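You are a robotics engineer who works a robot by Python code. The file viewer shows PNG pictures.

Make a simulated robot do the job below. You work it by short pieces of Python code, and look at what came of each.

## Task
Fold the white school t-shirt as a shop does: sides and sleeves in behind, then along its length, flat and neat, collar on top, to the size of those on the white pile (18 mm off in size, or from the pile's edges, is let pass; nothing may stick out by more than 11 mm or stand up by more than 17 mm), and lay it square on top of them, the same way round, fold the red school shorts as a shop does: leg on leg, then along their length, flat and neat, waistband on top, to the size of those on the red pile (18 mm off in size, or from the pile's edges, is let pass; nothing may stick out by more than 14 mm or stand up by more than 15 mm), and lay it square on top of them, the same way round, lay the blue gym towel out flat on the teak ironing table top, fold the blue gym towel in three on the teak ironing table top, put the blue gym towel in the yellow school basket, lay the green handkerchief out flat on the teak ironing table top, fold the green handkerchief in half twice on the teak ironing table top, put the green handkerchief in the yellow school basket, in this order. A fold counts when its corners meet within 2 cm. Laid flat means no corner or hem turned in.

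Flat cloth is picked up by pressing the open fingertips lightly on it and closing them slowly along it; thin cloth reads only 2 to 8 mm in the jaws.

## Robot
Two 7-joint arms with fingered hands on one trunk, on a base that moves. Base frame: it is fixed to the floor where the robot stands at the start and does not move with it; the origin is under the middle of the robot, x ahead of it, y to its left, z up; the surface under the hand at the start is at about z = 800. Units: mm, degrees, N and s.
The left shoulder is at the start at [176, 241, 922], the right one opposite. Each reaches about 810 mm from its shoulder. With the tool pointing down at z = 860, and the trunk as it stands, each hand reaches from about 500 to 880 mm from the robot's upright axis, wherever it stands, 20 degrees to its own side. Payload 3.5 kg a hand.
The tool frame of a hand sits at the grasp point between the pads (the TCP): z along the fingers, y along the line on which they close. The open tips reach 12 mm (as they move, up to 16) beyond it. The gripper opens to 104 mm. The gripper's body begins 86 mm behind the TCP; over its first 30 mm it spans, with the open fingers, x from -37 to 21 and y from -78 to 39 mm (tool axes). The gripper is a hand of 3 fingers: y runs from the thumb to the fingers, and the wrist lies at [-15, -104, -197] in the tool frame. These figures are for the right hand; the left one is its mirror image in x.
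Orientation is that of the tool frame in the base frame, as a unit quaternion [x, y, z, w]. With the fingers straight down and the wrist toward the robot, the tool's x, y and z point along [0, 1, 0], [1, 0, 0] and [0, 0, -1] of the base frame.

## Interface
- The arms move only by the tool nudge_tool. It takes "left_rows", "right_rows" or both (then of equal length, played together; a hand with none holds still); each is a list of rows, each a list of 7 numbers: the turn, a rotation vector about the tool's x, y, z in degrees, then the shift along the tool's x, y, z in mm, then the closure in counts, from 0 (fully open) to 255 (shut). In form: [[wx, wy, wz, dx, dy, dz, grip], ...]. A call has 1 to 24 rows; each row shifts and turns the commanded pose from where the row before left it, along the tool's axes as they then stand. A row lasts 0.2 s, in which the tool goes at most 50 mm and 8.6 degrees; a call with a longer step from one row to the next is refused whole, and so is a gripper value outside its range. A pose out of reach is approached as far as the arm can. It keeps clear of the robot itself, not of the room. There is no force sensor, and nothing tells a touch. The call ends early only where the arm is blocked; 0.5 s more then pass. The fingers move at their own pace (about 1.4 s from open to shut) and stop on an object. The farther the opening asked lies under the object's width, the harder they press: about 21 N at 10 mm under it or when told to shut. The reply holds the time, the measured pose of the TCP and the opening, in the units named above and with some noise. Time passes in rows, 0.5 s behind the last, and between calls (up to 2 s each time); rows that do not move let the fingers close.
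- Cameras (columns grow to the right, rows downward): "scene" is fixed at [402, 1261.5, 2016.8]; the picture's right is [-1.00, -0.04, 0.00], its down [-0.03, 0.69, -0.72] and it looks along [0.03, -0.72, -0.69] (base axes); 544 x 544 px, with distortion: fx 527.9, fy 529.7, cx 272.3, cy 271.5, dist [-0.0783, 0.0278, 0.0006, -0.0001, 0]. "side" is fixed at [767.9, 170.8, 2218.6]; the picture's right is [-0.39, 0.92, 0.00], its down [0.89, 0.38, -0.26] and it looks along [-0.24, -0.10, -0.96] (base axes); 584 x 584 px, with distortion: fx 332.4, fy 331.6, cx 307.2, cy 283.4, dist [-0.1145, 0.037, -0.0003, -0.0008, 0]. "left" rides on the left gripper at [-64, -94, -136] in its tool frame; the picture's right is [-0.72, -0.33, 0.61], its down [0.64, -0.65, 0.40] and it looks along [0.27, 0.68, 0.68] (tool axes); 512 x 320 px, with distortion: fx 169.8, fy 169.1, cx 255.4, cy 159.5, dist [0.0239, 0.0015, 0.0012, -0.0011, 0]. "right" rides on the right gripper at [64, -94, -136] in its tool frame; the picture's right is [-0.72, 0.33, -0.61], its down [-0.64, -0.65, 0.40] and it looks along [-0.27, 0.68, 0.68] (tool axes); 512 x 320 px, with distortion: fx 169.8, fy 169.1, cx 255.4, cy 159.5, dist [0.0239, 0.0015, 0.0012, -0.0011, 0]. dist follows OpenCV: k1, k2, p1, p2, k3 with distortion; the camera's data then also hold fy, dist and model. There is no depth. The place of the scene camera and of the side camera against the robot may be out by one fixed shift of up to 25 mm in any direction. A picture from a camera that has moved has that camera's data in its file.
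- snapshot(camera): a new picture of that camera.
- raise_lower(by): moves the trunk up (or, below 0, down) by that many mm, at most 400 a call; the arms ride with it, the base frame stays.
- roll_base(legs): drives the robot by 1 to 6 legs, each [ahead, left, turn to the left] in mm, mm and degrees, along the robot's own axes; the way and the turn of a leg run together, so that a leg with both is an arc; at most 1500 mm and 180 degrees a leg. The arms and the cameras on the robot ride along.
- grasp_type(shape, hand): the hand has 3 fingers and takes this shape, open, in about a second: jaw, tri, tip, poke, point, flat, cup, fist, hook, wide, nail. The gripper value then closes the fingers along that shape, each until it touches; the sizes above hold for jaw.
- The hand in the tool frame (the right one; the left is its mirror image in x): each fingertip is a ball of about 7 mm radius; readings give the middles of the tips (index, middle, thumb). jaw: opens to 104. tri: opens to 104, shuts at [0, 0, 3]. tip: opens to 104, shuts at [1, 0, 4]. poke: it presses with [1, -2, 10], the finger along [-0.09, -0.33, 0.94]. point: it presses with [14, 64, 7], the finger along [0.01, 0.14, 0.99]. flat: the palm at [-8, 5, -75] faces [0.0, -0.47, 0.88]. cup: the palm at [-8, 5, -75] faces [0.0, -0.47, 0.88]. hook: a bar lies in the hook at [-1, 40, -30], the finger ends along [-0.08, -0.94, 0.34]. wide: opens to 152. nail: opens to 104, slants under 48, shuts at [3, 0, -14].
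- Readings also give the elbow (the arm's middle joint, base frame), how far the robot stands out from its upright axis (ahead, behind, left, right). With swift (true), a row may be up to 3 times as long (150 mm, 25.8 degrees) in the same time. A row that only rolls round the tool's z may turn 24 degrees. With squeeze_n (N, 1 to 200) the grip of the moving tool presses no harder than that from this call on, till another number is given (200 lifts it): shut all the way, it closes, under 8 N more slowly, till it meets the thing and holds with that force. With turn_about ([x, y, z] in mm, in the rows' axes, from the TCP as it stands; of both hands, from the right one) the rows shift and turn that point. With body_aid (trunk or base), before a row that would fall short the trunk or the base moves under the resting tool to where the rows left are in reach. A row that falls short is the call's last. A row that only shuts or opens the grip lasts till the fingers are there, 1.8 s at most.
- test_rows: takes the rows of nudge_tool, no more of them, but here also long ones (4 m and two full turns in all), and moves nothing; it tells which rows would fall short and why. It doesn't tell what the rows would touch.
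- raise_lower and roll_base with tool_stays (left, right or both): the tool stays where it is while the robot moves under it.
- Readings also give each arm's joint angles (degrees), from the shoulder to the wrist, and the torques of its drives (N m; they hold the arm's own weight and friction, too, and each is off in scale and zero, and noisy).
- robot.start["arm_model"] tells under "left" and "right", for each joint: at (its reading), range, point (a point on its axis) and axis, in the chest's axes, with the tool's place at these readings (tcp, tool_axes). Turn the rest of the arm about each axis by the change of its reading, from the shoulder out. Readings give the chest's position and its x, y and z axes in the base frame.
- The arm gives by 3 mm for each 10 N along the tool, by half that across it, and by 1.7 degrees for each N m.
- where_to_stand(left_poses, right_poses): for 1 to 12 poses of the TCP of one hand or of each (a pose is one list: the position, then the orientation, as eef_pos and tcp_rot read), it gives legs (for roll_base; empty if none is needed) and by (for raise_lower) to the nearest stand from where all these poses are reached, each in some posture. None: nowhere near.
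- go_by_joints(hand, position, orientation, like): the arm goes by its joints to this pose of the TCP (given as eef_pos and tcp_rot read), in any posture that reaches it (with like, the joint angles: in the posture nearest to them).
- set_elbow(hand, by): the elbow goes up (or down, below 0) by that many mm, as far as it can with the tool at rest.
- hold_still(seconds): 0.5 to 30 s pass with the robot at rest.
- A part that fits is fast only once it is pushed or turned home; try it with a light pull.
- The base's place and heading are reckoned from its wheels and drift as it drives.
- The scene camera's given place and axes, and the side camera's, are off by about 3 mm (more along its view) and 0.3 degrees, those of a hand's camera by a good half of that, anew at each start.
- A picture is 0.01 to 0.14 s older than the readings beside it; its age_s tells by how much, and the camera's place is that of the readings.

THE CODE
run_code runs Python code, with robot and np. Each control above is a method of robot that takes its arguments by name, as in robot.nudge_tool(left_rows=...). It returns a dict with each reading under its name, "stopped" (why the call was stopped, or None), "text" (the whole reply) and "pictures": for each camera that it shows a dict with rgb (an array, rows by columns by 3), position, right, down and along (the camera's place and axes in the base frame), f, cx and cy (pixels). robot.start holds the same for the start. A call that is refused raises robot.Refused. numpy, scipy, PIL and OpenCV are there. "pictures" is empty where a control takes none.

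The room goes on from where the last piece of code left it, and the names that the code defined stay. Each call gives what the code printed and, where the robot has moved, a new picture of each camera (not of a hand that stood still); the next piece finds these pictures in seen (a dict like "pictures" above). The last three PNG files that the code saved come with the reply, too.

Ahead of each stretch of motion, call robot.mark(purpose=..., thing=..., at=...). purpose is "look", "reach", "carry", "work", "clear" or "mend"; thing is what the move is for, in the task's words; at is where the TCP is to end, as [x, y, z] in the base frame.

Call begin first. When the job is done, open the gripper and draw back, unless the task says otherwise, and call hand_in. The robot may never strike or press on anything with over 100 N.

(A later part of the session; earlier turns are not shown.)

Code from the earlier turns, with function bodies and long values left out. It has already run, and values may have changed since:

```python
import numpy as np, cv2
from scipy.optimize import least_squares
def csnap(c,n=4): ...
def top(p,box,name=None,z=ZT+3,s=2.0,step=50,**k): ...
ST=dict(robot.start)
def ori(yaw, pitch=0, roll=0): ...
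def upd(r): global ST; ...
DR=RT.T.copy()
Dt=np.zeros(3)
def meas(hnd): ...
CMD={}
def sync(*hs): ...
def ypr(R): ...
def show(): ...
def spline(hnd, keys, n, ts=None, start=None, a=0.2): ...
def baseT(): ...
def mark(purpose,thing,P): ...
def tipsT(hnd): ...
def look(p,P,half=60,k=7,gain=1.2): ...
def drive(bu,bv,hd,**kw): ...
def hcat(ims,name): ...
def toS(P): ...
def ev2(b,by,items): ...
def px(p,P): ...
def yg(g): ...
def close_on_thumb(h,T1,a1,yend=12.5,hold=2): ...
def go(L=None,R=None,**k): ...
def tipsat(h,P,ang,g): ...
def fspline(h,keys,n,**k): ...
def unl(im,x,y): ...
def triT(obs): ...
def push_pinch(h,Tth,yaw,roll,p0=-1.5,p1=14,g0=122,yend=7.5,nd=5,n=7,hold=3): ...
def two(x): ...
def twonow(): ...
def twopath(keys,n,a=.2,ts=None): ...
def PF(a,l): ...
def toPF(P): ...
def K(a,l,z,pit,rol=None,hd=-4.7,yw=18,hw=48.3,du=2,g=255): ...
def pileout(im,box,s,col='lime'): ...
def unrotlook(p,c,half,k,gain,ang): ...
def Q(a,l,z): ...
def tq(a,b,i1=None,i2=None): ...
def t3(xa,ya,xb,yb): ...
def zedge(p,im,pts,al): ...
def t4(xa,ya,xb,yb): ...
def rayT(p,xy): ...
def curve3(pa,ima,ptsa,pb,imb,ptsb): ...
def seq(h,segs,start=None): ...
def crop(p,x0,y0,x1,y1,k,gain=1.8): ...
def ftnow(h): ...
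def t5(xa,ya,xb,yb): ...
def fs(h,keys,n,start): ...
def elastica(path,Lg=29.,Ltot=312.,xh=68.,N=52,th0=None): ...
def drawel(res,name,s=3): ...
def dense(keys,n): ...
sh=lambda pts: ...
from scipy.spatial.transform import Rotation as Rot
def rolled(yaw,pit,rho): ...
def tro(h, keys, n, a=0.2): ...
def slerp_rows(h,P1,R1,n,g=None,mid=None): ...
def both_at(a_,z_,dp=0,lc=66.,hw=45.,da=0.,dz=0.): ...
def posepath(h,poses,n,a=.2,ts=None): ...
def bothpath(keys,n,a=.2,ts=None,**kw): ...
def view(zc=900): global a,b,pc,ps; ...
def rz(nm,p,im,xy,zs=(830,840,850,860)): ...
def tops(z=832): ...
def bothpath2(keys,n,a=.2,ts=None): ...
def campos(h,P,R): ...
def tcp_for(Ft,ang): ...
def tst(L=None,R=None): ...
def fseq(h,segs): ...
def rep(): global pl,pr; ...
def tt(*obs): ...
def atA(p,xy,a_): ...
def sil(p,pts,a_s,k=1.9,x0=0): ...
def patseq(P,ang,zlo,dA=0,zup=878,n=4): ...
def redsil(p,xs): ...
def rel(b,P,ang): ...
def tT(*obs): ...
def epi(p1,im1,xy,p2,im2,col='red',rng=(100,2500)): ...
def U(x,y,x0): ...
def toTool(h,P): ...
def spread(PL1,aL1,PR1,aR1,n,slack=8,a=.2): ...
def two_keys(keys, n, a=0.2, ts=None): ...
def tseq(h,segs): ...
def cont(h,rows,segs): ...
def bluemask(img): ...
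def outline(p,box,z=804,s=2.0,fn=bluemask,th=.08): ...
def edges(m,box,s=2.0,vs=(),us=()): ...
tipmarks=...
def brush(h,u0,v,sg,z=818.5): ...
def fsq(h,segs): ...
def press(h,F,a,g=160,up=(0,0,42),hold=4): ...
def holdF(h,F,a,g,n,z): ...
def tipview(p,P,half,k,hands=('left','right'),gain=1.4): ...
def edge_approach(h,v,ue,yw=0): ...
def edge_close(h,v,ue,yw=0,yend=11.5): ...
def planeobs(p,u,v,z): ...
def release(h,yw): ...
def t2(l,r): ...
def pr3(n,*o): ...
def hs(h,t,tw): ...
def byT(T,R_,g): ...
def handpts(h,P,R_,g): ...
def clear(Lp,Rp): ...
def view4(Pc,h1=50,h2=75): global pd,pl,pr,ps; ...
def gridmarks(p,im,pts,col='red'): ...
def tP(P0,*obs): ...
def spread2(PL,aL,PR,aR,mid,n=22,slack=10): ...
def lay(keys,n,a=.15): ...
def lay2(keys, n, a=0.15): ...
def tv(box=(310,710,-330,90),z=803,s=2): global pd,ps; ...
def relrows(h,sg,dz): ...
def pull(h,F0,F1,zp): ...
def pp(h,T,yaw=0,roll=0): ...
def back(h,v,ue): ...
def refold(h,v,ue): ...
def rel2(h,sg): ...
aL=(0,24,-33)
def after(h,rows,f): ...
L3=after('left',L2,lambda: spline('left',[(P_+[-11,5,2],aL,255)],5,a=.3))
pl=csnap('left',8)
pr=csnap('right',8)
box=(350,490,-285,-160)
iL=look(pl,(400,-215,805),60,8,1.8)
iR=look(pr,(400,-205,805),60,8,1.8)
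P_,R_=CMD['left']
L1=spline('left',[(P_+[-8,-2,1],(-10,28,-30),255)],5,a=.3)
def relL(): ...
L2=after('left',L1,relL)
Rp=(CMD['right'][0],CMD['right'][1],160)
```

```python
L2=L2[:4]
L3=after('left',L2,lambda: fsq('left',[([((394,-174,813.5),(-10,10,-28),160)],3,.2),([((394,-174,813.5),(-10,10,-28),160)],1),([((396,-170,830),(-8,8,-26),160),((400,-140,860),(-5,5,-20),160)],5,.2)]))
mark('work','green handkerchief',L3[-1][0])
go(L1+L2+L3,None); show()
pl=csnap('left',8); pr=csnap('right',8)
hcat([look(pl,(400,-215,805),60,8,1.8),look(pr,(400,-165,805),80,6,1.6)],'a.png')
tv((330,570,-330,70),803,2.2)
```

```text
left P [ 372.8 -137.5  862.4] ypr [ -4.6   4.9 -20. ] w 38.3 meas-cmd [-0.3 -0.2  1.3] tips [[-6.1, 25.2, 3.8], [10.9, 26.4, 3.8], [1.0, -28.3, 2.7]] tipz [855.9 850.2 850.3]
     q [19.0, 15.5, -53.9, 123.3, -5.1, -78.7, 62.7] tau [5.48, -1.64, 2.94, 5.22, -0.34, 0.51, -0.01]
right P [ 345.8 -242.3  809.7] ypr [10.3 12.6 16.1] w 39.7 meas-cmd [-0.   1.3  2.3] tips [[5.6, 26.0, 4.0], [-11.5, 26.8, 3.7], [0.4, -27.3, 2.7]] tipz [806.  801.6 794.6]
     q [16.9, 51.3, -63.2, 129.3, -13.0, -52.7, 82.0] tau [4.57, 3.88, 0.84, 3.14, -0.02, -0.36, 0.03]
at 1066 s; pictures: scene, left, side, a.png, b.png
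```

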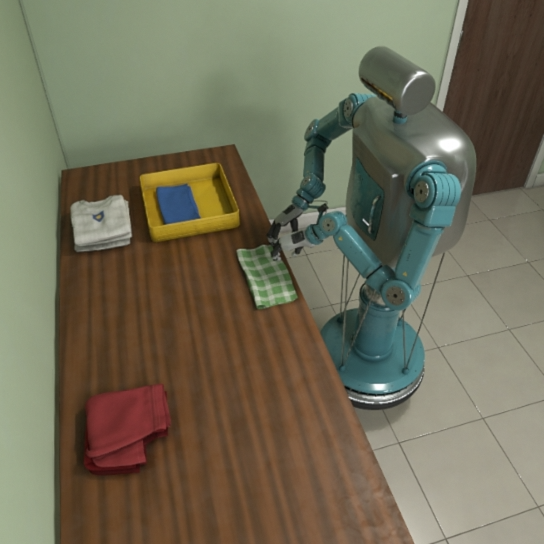

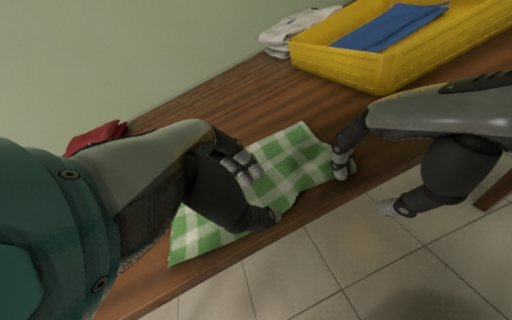

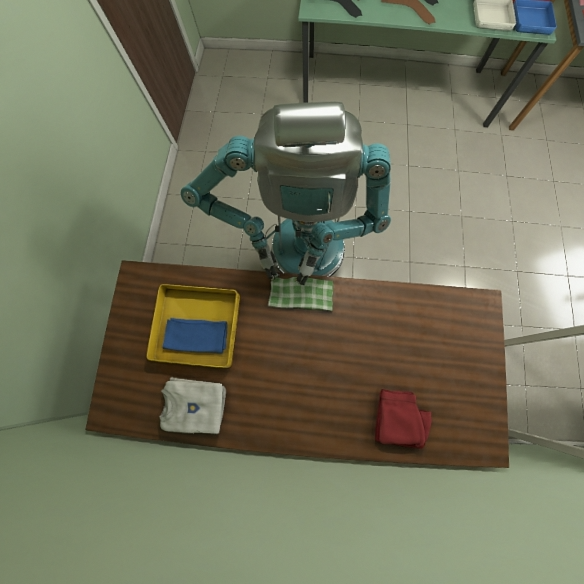

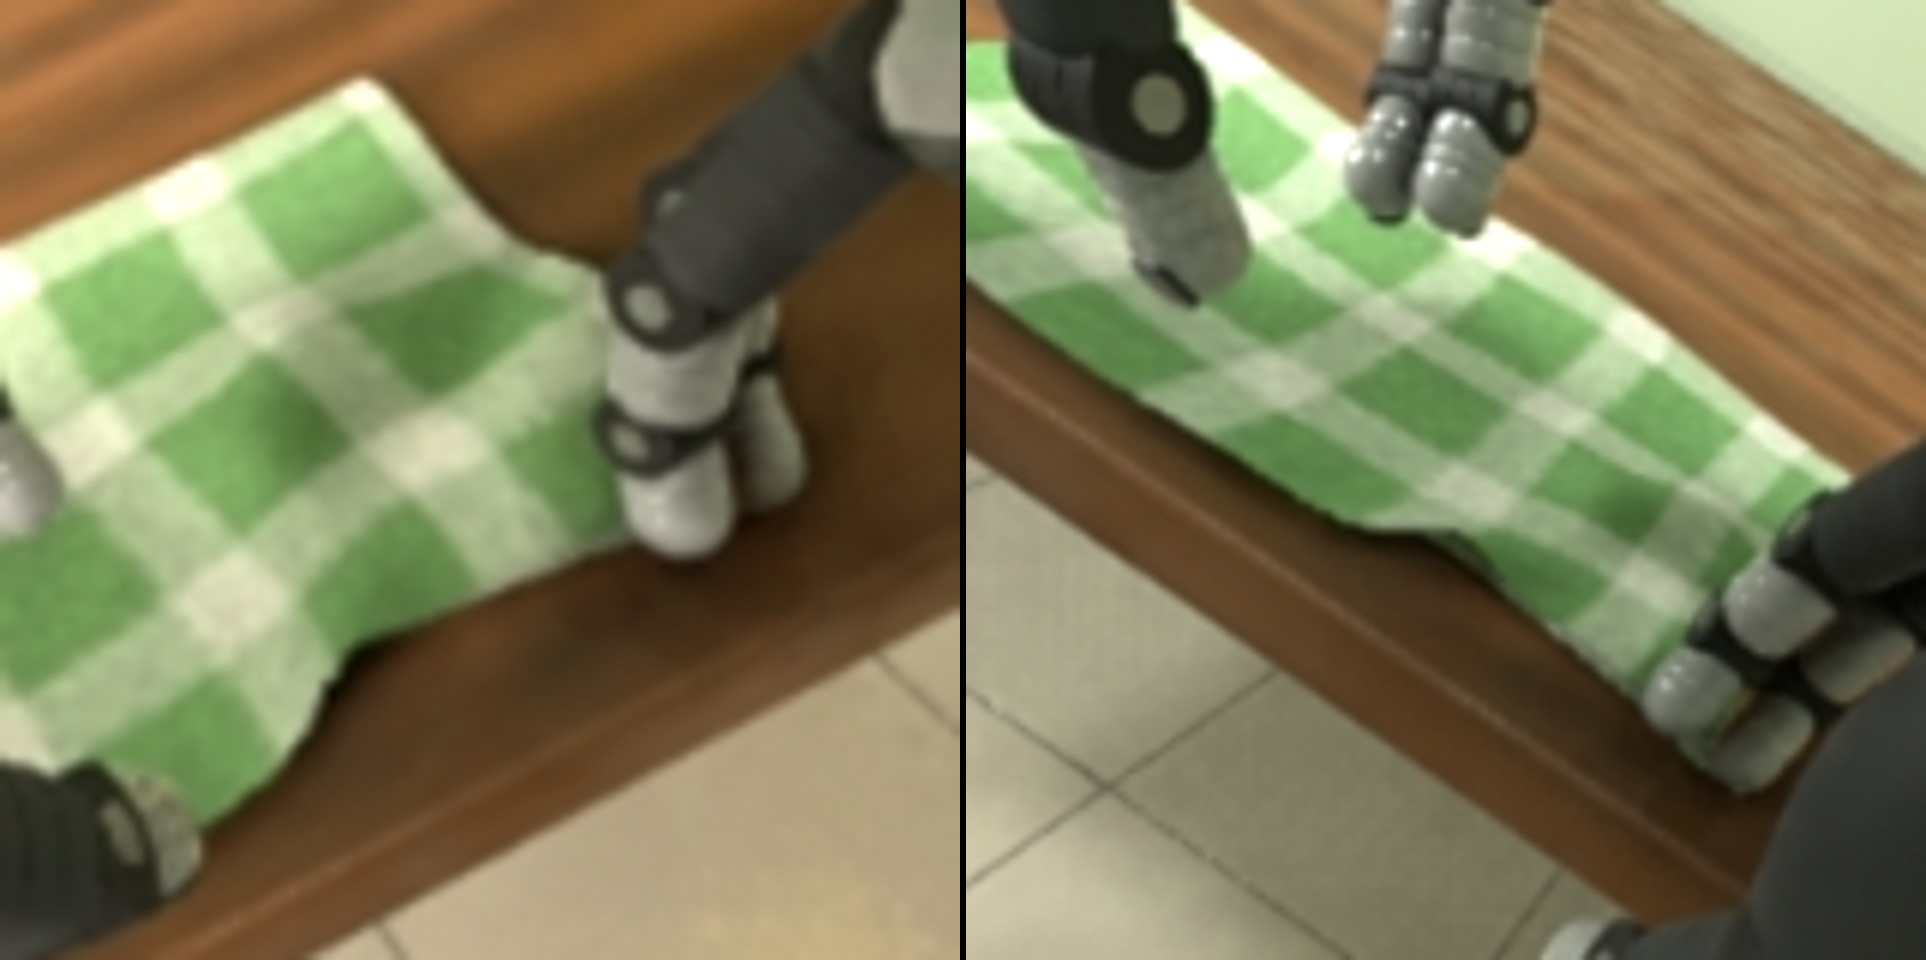

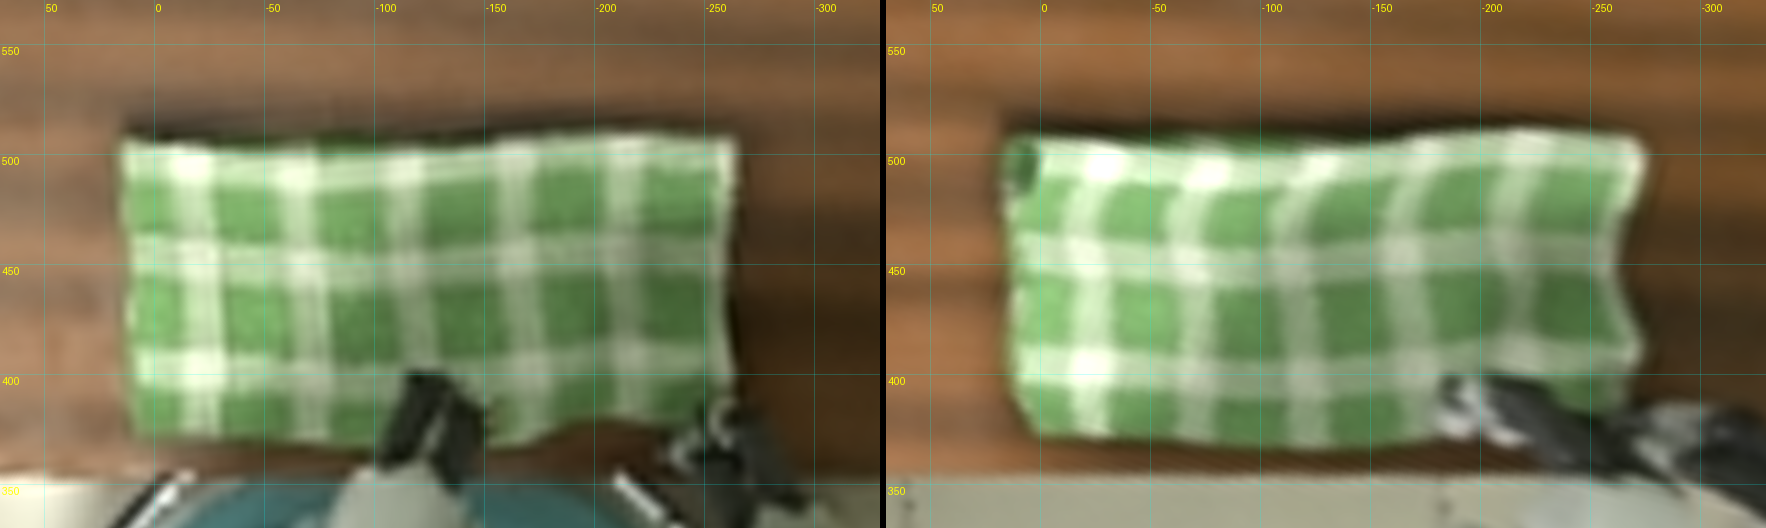

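```python
Rr=fsq('right',[([((368,-241,826),(9,10,15),160),((385,-250,858),(5,4,10),160),((420,-255,872),(0,0,8),160)],9,.2)])
Ll=fsq('left',[([((405,-60,870),(-3,3,-12),160),((420,10,872),(0,0,-8),160)],9,.2)])
print(tst(Ll,Rr))
mark('clear','green handkerchief',Rr[-1][0])
go(Ll,Rr); show()
pl=csnap('left',8); pr=csnap('right',8)
hcat([look(pl,(410,-10,805),60,8,1.5),look(pr,(410,-235,805),60,8,1.6)],'a.png')
tv((330,570,-330,70),803,2.2)
```

```text
every row is in reach
left P [392.9  10.9 875.2] ypr [ 0.2  0.2 -8.2] w 38.3 meas-cmd [-0.3  0.4 -0.3] tips [[-6.1, 25.2, 3.8], [10.9, 26.4, 3.8], [1.0, -28.3, 2.7]] tipz [865.4 863.  865.3]
     q [21.5, 33.2, -41.5, 132.5, 11.0, -88.8, 56.7] tau [5.26, 2.8, 3.72, 4.1, -0.53, 0.54, 0.0]
right P [ 393.1 -254.9  876.6] ypr [0.2 0.1 7.9] w 39.4 meas-cmd [-0.1  0.5  1.1] tips [[5.6, 26.0, 4.0], [-11.2, 25.9, 4.0], [0.4, -27.3, 2.7]] tipz [866.4 864.1 867. ]
     q [36.8, 43.6, -58.6, 132.2, 17.1, -84.0, 71.5] tau [9.99, 2.15, 2.7, 4.97, -0.47, 0.49, 0.19]
at 1068 s; pictures: scene, right, left, side, a.png, b.png
```

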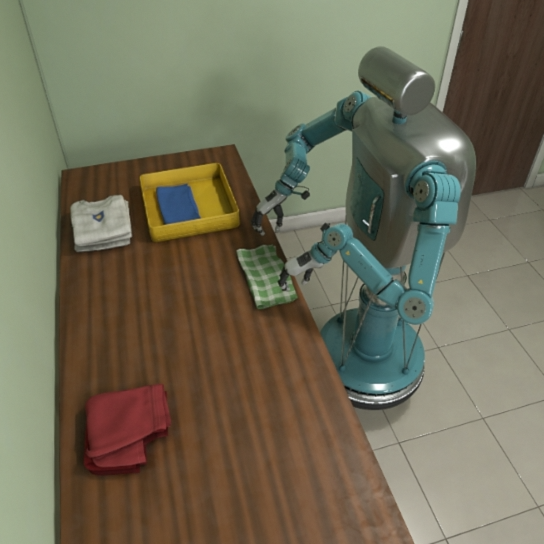

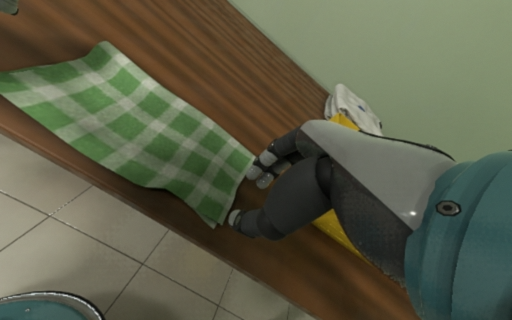

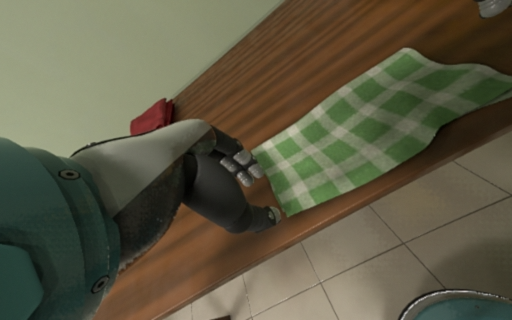

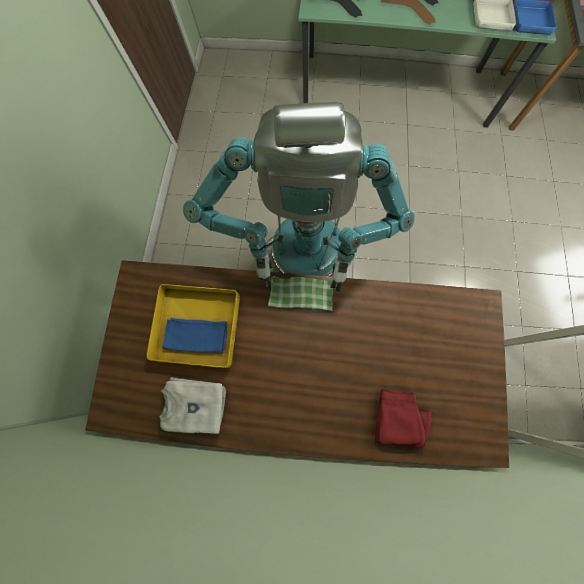

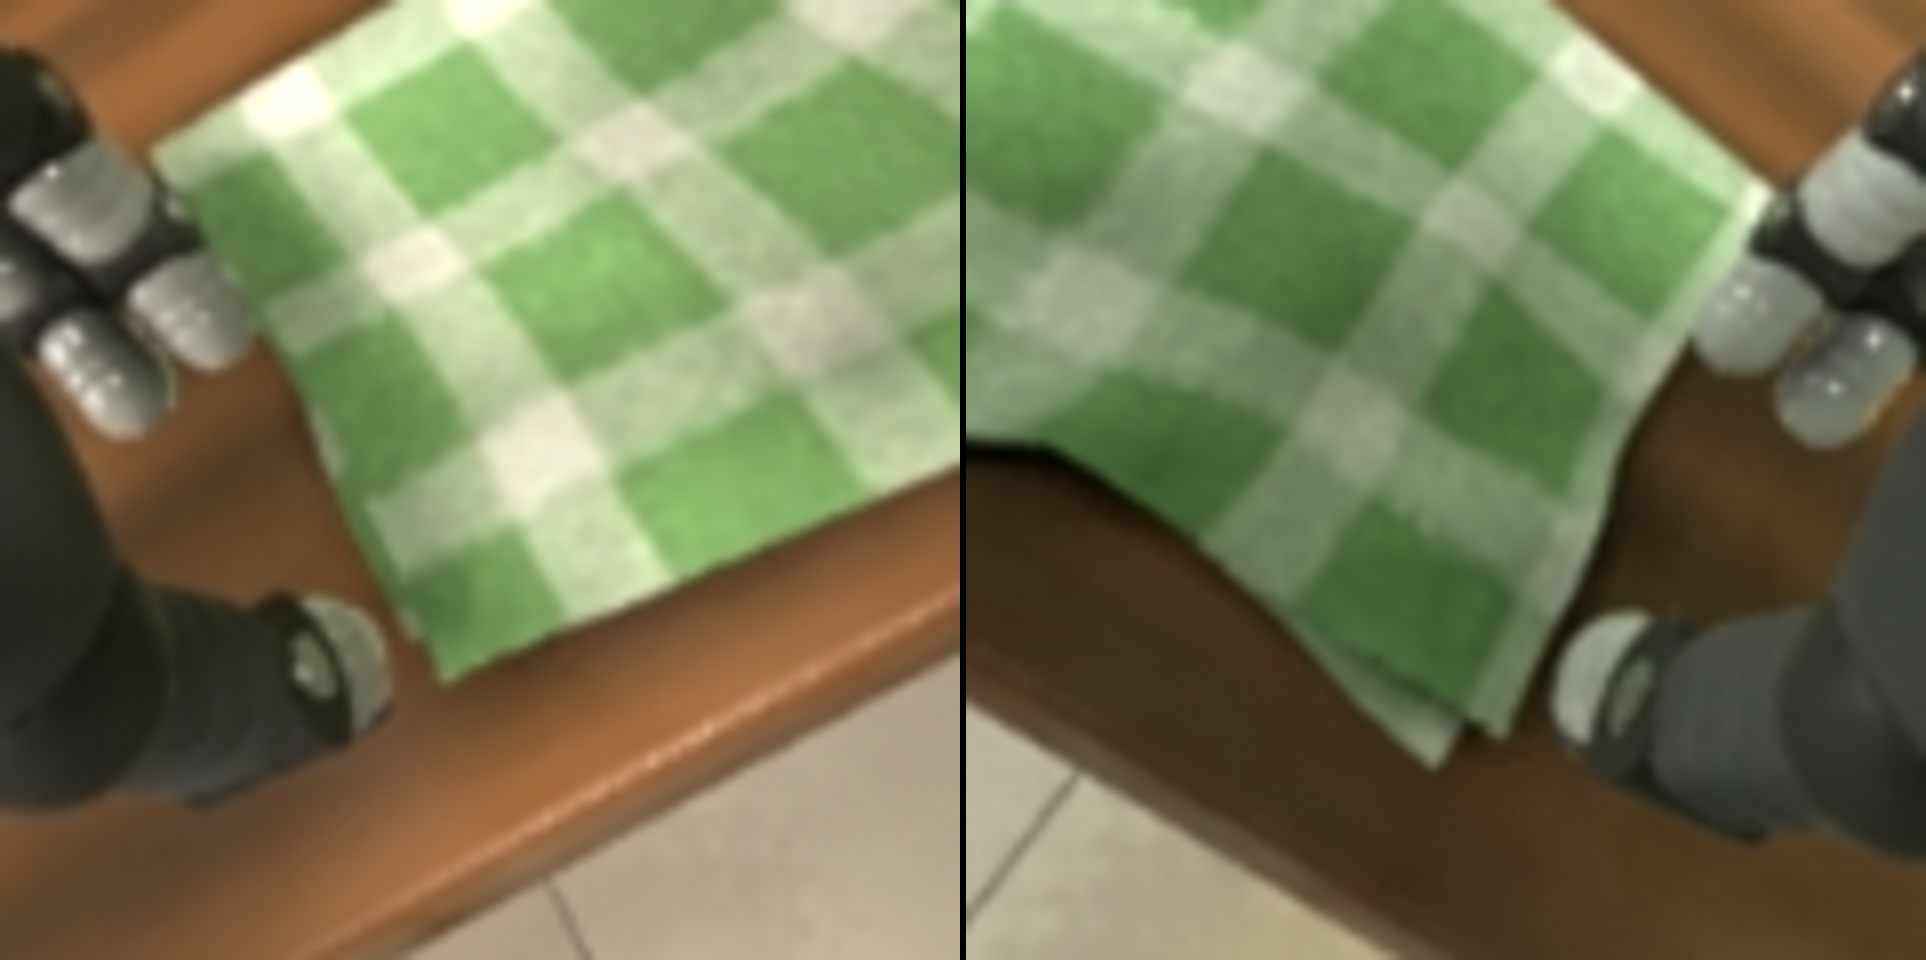

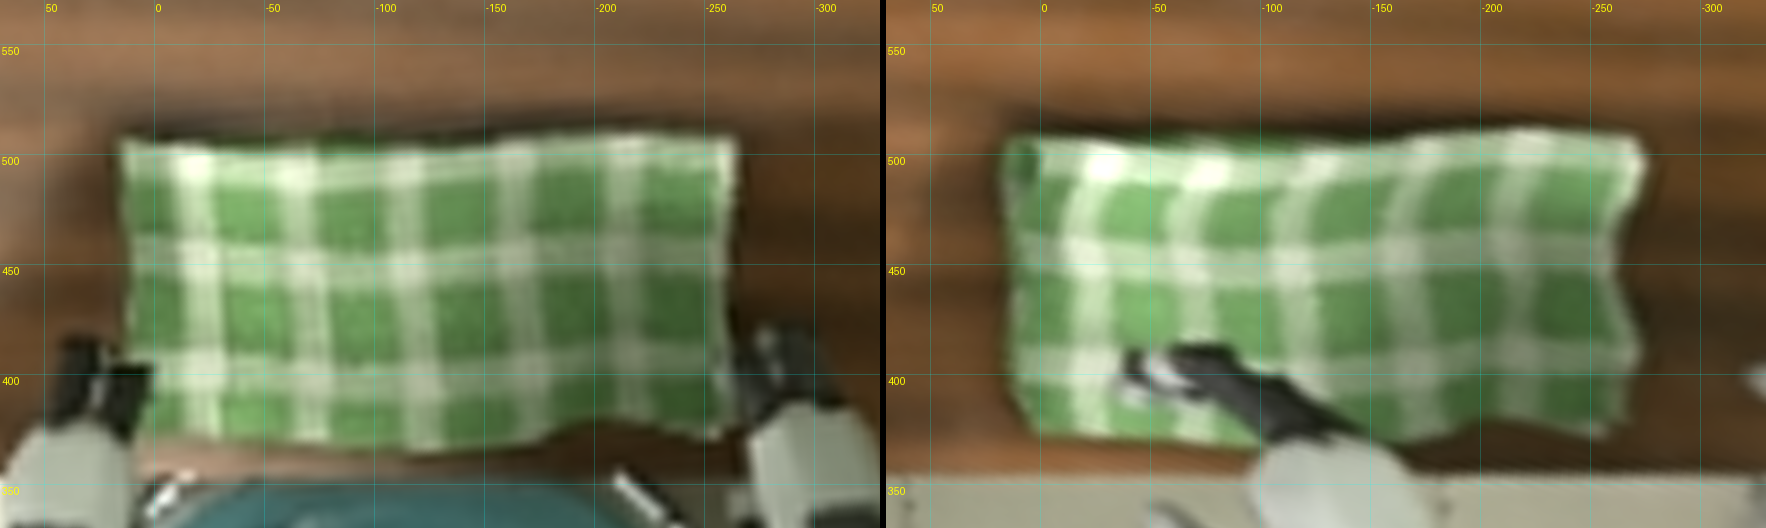

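```python
iL=look(pl,(410,-10,805),60,8,1.5); iR=look(pr,(410,-235,805),60,8,1.6)
def onz(p,im,x,y,z):
    s_=least_squares(lambda X: np.array(px(p,(X[0],X[1],z)))-np.array(unl(im,x,y)),[400.,-100.],diff_step=1e-4); return np.round(s_.x,1)
for z in (801,808,815):
    print(z,'TL',onz(pl,iL,443,686,z),'BL',onz(pl,iL,413,638,z),'BR',onz(pr,iR,1436-966,770,z),'TR',onz(pr,iR,1505-966,740,z))
hcat([crop(pr,0,20,270,240,7,1.4)],'a.png'); hcat([crop(pl,242,30,512,230,7,1.4)],'b.png')
```

```text
801 TL [385.9  13.5] BL [395.5  14.3] BR [ 371.2 -256.8] TR [ 380.5 -264.5]
808 TL [383.   11.9] BL [392.3  12.7] BR [ 368.9 -255.4] TR [ 377.9 -262.8]
815 TL [380.1  10.3] BL [389.1  11.1] BR [ 366.6 -253.9] TR [ 375.3 -261.1]
at 1068 s; pictures: a.png, b.png
```

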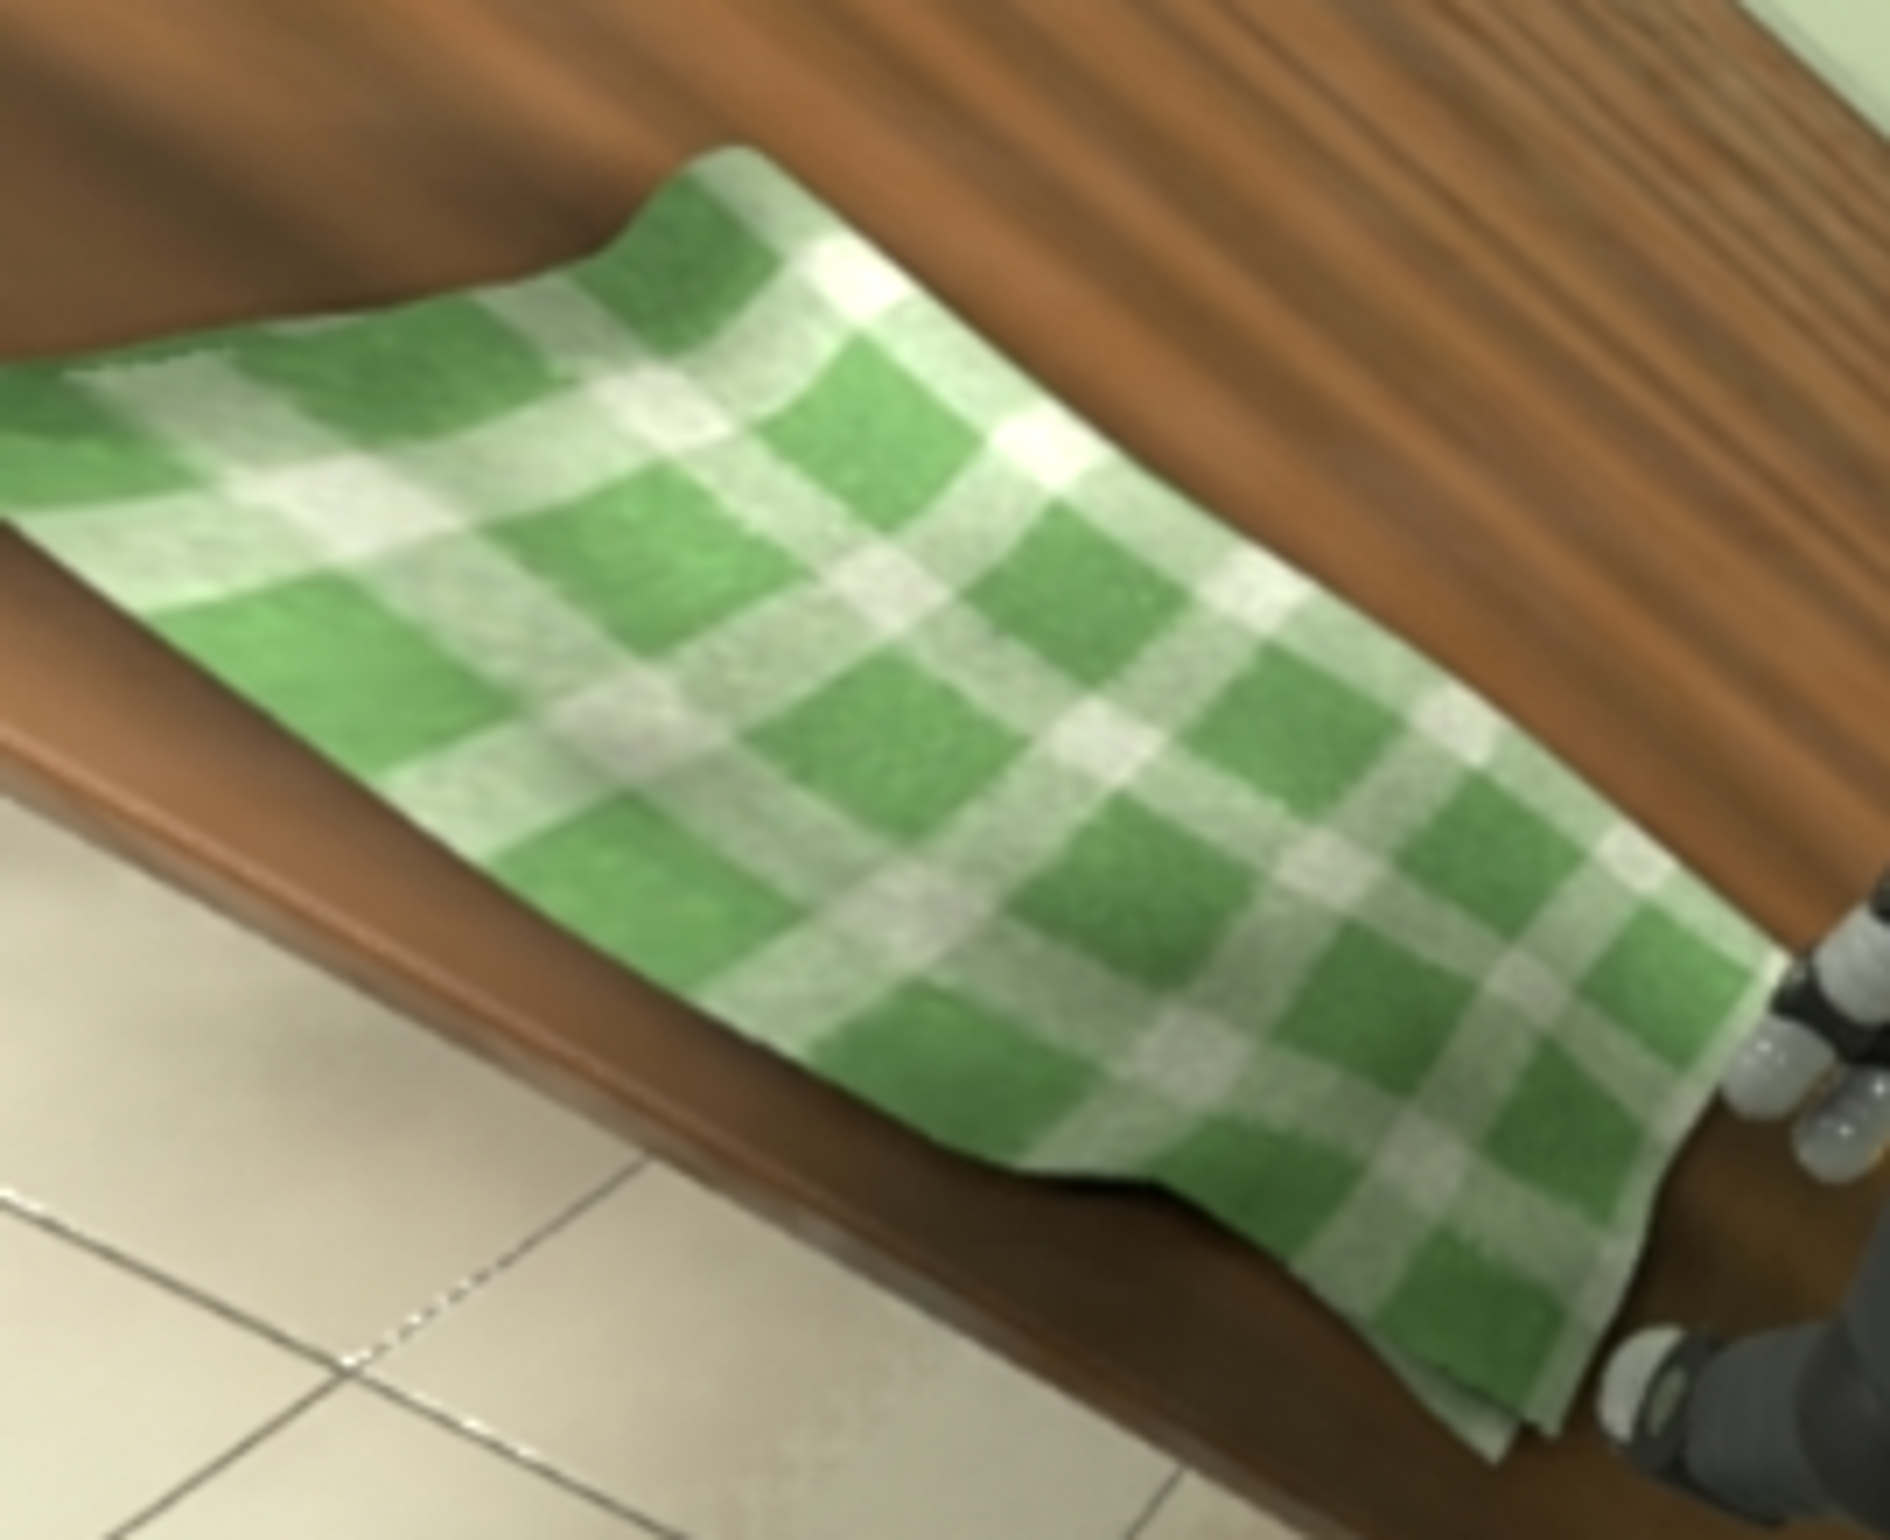

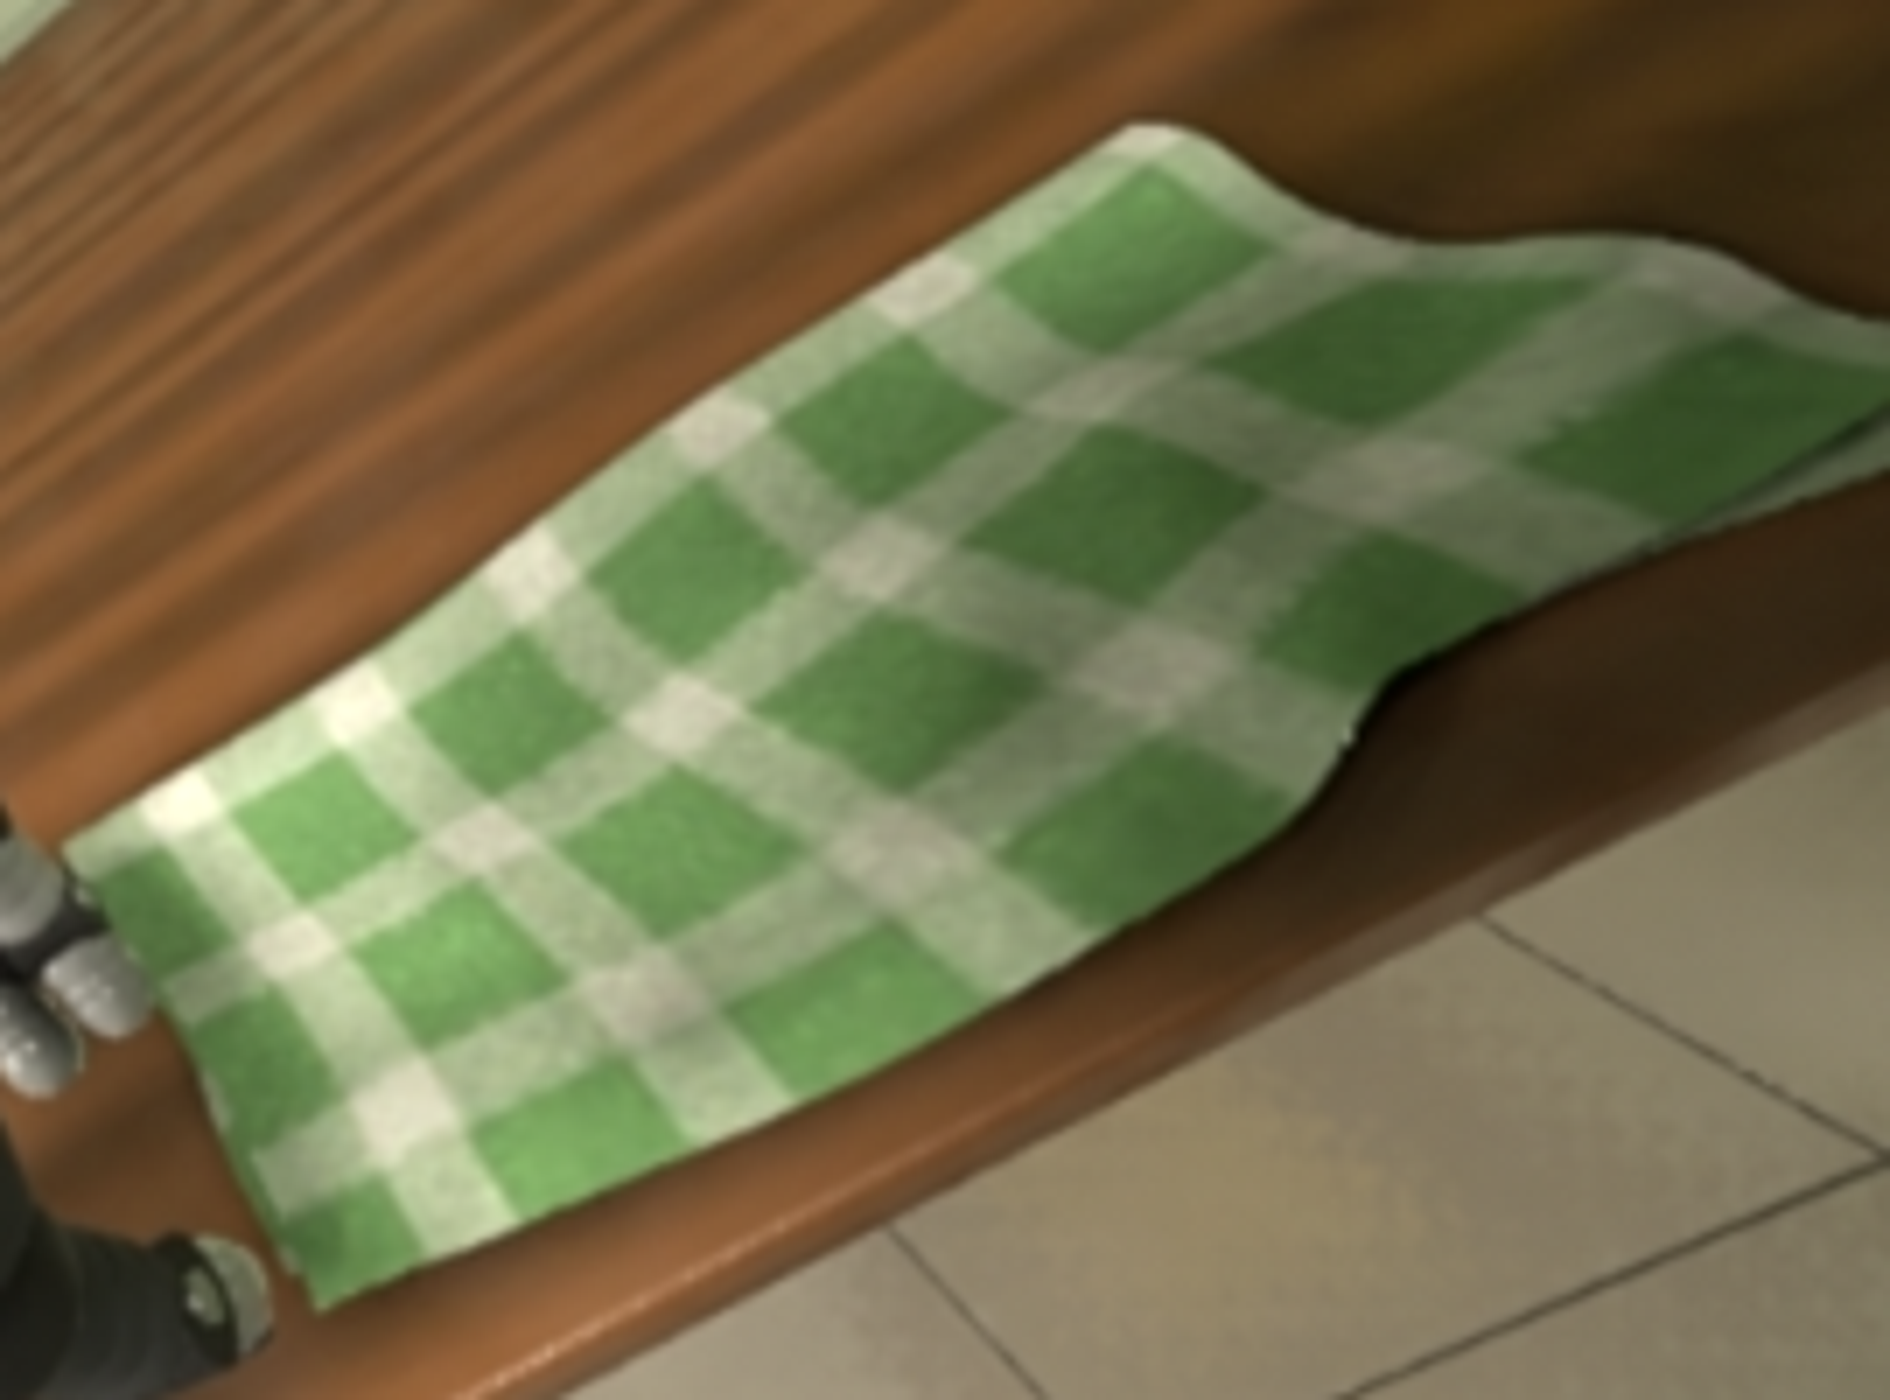

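```python
def oT(p,b,yw=0): return ori(yw,p,0)@Rot.from_euler('y',b,degrees=True).as_matrix()
for b in (15,20,25):
    print(b,[clear((np.array([336,-119+43,803.]),oT(p,-b),g),(np.array([336,-119-43,803.]),oT(p,b),g)) for p,g in((60,70),(60,255),(0,255),(-15,160))])
print({k:robot.start['arm_model']['left'][k] for k in robot.start['arm_model']['left'] if k not in('tcp','tool_axes')} if isinstance(robot.start['arm_model']['left'],dict) else '')
for bu in (-90,-120,-150):
  for by in (200,245,290):
    ev2((bu,-119,0),by,[('left',(325,-76,790),oT(62,-20)),('left',(575,-76,816),oT(-15,-20))])
```

```text
15 [(-11, np.int64(11), np.int64(11)), (-11, np.int64(11), np.int64(11)), (-11, np.int64(11), np.int64(11)), (-11, np.int64(11), np.int64(11))]
20 [(15, np.int64(11), np.int64(11)), (15, np.int64(11), np.int64(11)), (15, np.int64(11), np.int64(11)), (15, np.int64(11), np.int64(11))]
25 [(41, np.int64(11), np.int64(11)), (41, np.int64(11), np.int64(11)), (41, np.int64(11), np.int64(11)), (41, np.int64(11), np.int64(11))]
{'at': [166.0, 16.97, -71.34, 69.54, 94.44, -115.17, 55.61], 'range': [[-66.0, 170.0], [-23.0, 147.0], [-147.0, 147.0], [2.0, 144.0], [-164.0, 164.0], [-115.0, 115.0], [-172.0, 172.0]], 'point': [[20.0, 173.5, 0.0], [20.0, 240.5, 0.0], [40.9, 266.9, 84.0], [82.8, 302.5, 289.8], [78.4, 252.9, 369.1], [50.5, 111.5, 491.8], [99.5, 111.5, 466.9]], 'axis': [[0.0, -1.0, 0.0], [-0.9703, 0.0, 0.242], [-0.2314, -0.2919, -0.928], [0.9419, -0.3059, -0.1387], [0.1472, 0.7469, -0.6484], [-0.3739, -0.5649, -0.7356], [-0.8914, -0.0002, 0.4533]], 'slides': [False, False, False, False, False, False, False]}
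(-90, -119, 0) 200  | l e0 q[-24, -14, -12, 110, -42, 25, 33] | l e0 q[89, 13, -88, 54, 78, -54, 51]
(-90, -119, 0) 245  | l e0 q[-20, -11, -11, 97, -29, 29, 22] | l e0 q[81, 4, -87, 32, 83, -49, 36]
(-90, -119, 0) 290  | l e0 q[-15, -9, -12, 82, -17, 36, 13] | l e20 q[74, -11, -18, 4, 28, -43, 14]
(-120, -119, 0) 200  | l e0 q[-18, -11, -13, 108, -37, 21, 30] | l e0 q[89, 4, -86, 33, 84, -54, 37]
(-120, -119, 0) 245  | l e0 q[-14, -10, -12, 94, -24, 26, 19] | l e14 q[82, -5, -87, 14, 92, -46, 24]
(-120, -119, 0) 290  | l e0 q[-9, -7, -13, 79, -11, 34, 10] | l e44 q[73, -11, -21, 4, 28, -43, 16]
(-150, -119, 0) 200  | l e0 q[-12, -10, -14, 104, -32, 17, 27] | l e13 q[90, -5, -84, 12, 90, -51, 24]
(-150, -119, 0) 245  | l e0 q[-9, -8, -13, 90, -18, 24, 16] | l e40 q[81, -11, -21, 4, 29, -47, 17]
(-150, -119, 0) 290  | l e0 q[-4, -5, -16, 74, -5, 33, 6] | l e65 q[64, -7, -26, 24, 25, -49, 24]
at 1068 s; pictures: none, as the robot has not moved
```

```python
def pB(P,R):
    Rb=DR.T@R; Pb=DR.T@(np.array(P,float)-Dt); return list(map(float,np.r_[Pb,Rot.from_matrix(Rb).as_quat()]))
print(pB(*meas('left'))[:3],ST['left_eef_pos'])
for ue_,pe in ((580,-15),(580,-5)):
  Lp=[pB((300,-76,790),oT(55,-23)),pB((334,-76,803),oT(62,-23)),pB((430,-76,915),oT(5,-23)),pB((ue_,-76,816),oT(pe,-23))]
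  Rp=[pB((300,-162,790),oT(55,23)),pB((334,-162,803),oT(62,23)),pB((430,-162,915),oT(5,23)),pB((ue_,-162,816),oT(pe,23))]
  print(robot.where_to_stand(left_poses=Lp,right_poses=Rp)['text'][:400])
print(ST['stands out'],ST['trunk travel left (down, up)'],baseT())
```

```text
[368.3999999999999, 117.19999999999999, 875.1999999999998] [368.4, 117.2, 875.2]
legs: []
by: -100.0
legs: []
by: -100.0
[468.0, 240.0, 464.0, 504.0] [-314.0, 440.0] (np.float64(-11.508458874445862), np.float64(-119.08469558593565), np.float64(-0.12157190935606188))
at 1068 s; pictures: scene, side
```

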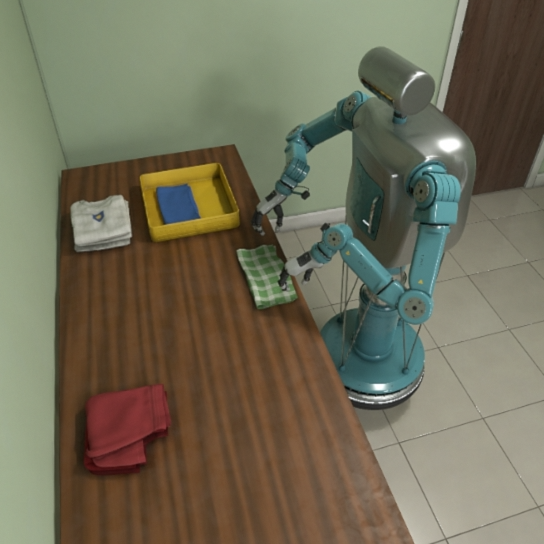

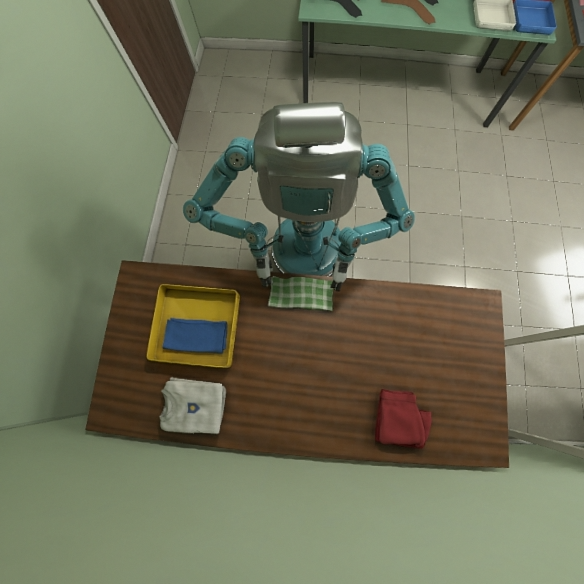

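```python
mark('reach','green handkerchief',(470,-80,860))
drive(-100,-119,0,tool_stays='both')
r=upd(robot.raise_lower(by=-65,tool_stays='both')); print(r['stopped']); sync(); show(); print(ST['trunk travel left (down, up)'])
ps=csnap('scene',6); pd=csnap('side',6)
hcat([tipview(ps,tipsT('left')[0],22,20),tipview(ps,tipsT('right')[0],22,20),tipview(pd,tipsT('left')[0],15,30),tipview(pd,tipsT('right')[0],15,30)],'a.png')
pl=csnap('left',6); pr=csnap('right',6)
box=(340,540,-290,40)
hcat([top(pl,box,None,z=803,s=2.8,gain=1.4),top(pr,box,None,z=803,s=2.8,gain=1.4)],'b.png')
```

```text
base [ -99.1 -119.3   -0. ] t 1070.8
None
left P [395.1   8.9 875.1] ypr [ 0.2  0.2 -8.2] w 38.3 meas-cmd [0. 0. 0.] tips [[-6.1, 25.2, 3.8], [10.9, 26.4, 3.8], [1.0, -28.3, 2.7]] tipz [865.3 862.9 865.2]
     q [39.7, 27.1, -36.0, 124.3, 21.5, -96.5, 50.6] tau [7.83, 1.47, 3.83, 3.19, -0.41, 0.53, -0.04]
right P [ 396.1 -255.4  877. ] ypr [0.2 0.2 7.9] w 39.4 meas-cmd [0. 0. 0.] tips [[5.6, 26.0, 4.0], [-11.2, 25.9, 4.0], [0.4, -27.3, 2.7]] tipz [866.9 864.6 867.3]
     q [51.9, 38.6, -51.1, 124.0, 30.4, -88.7, 63.5] tau [13.35, 0.89, 2.89, 3.25, -0.43, 0.63, 0.1]
[-249.0, 505.0]
(picture shrunk)
at 1072 s; pictures: scene, side, a.png, b.png
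```

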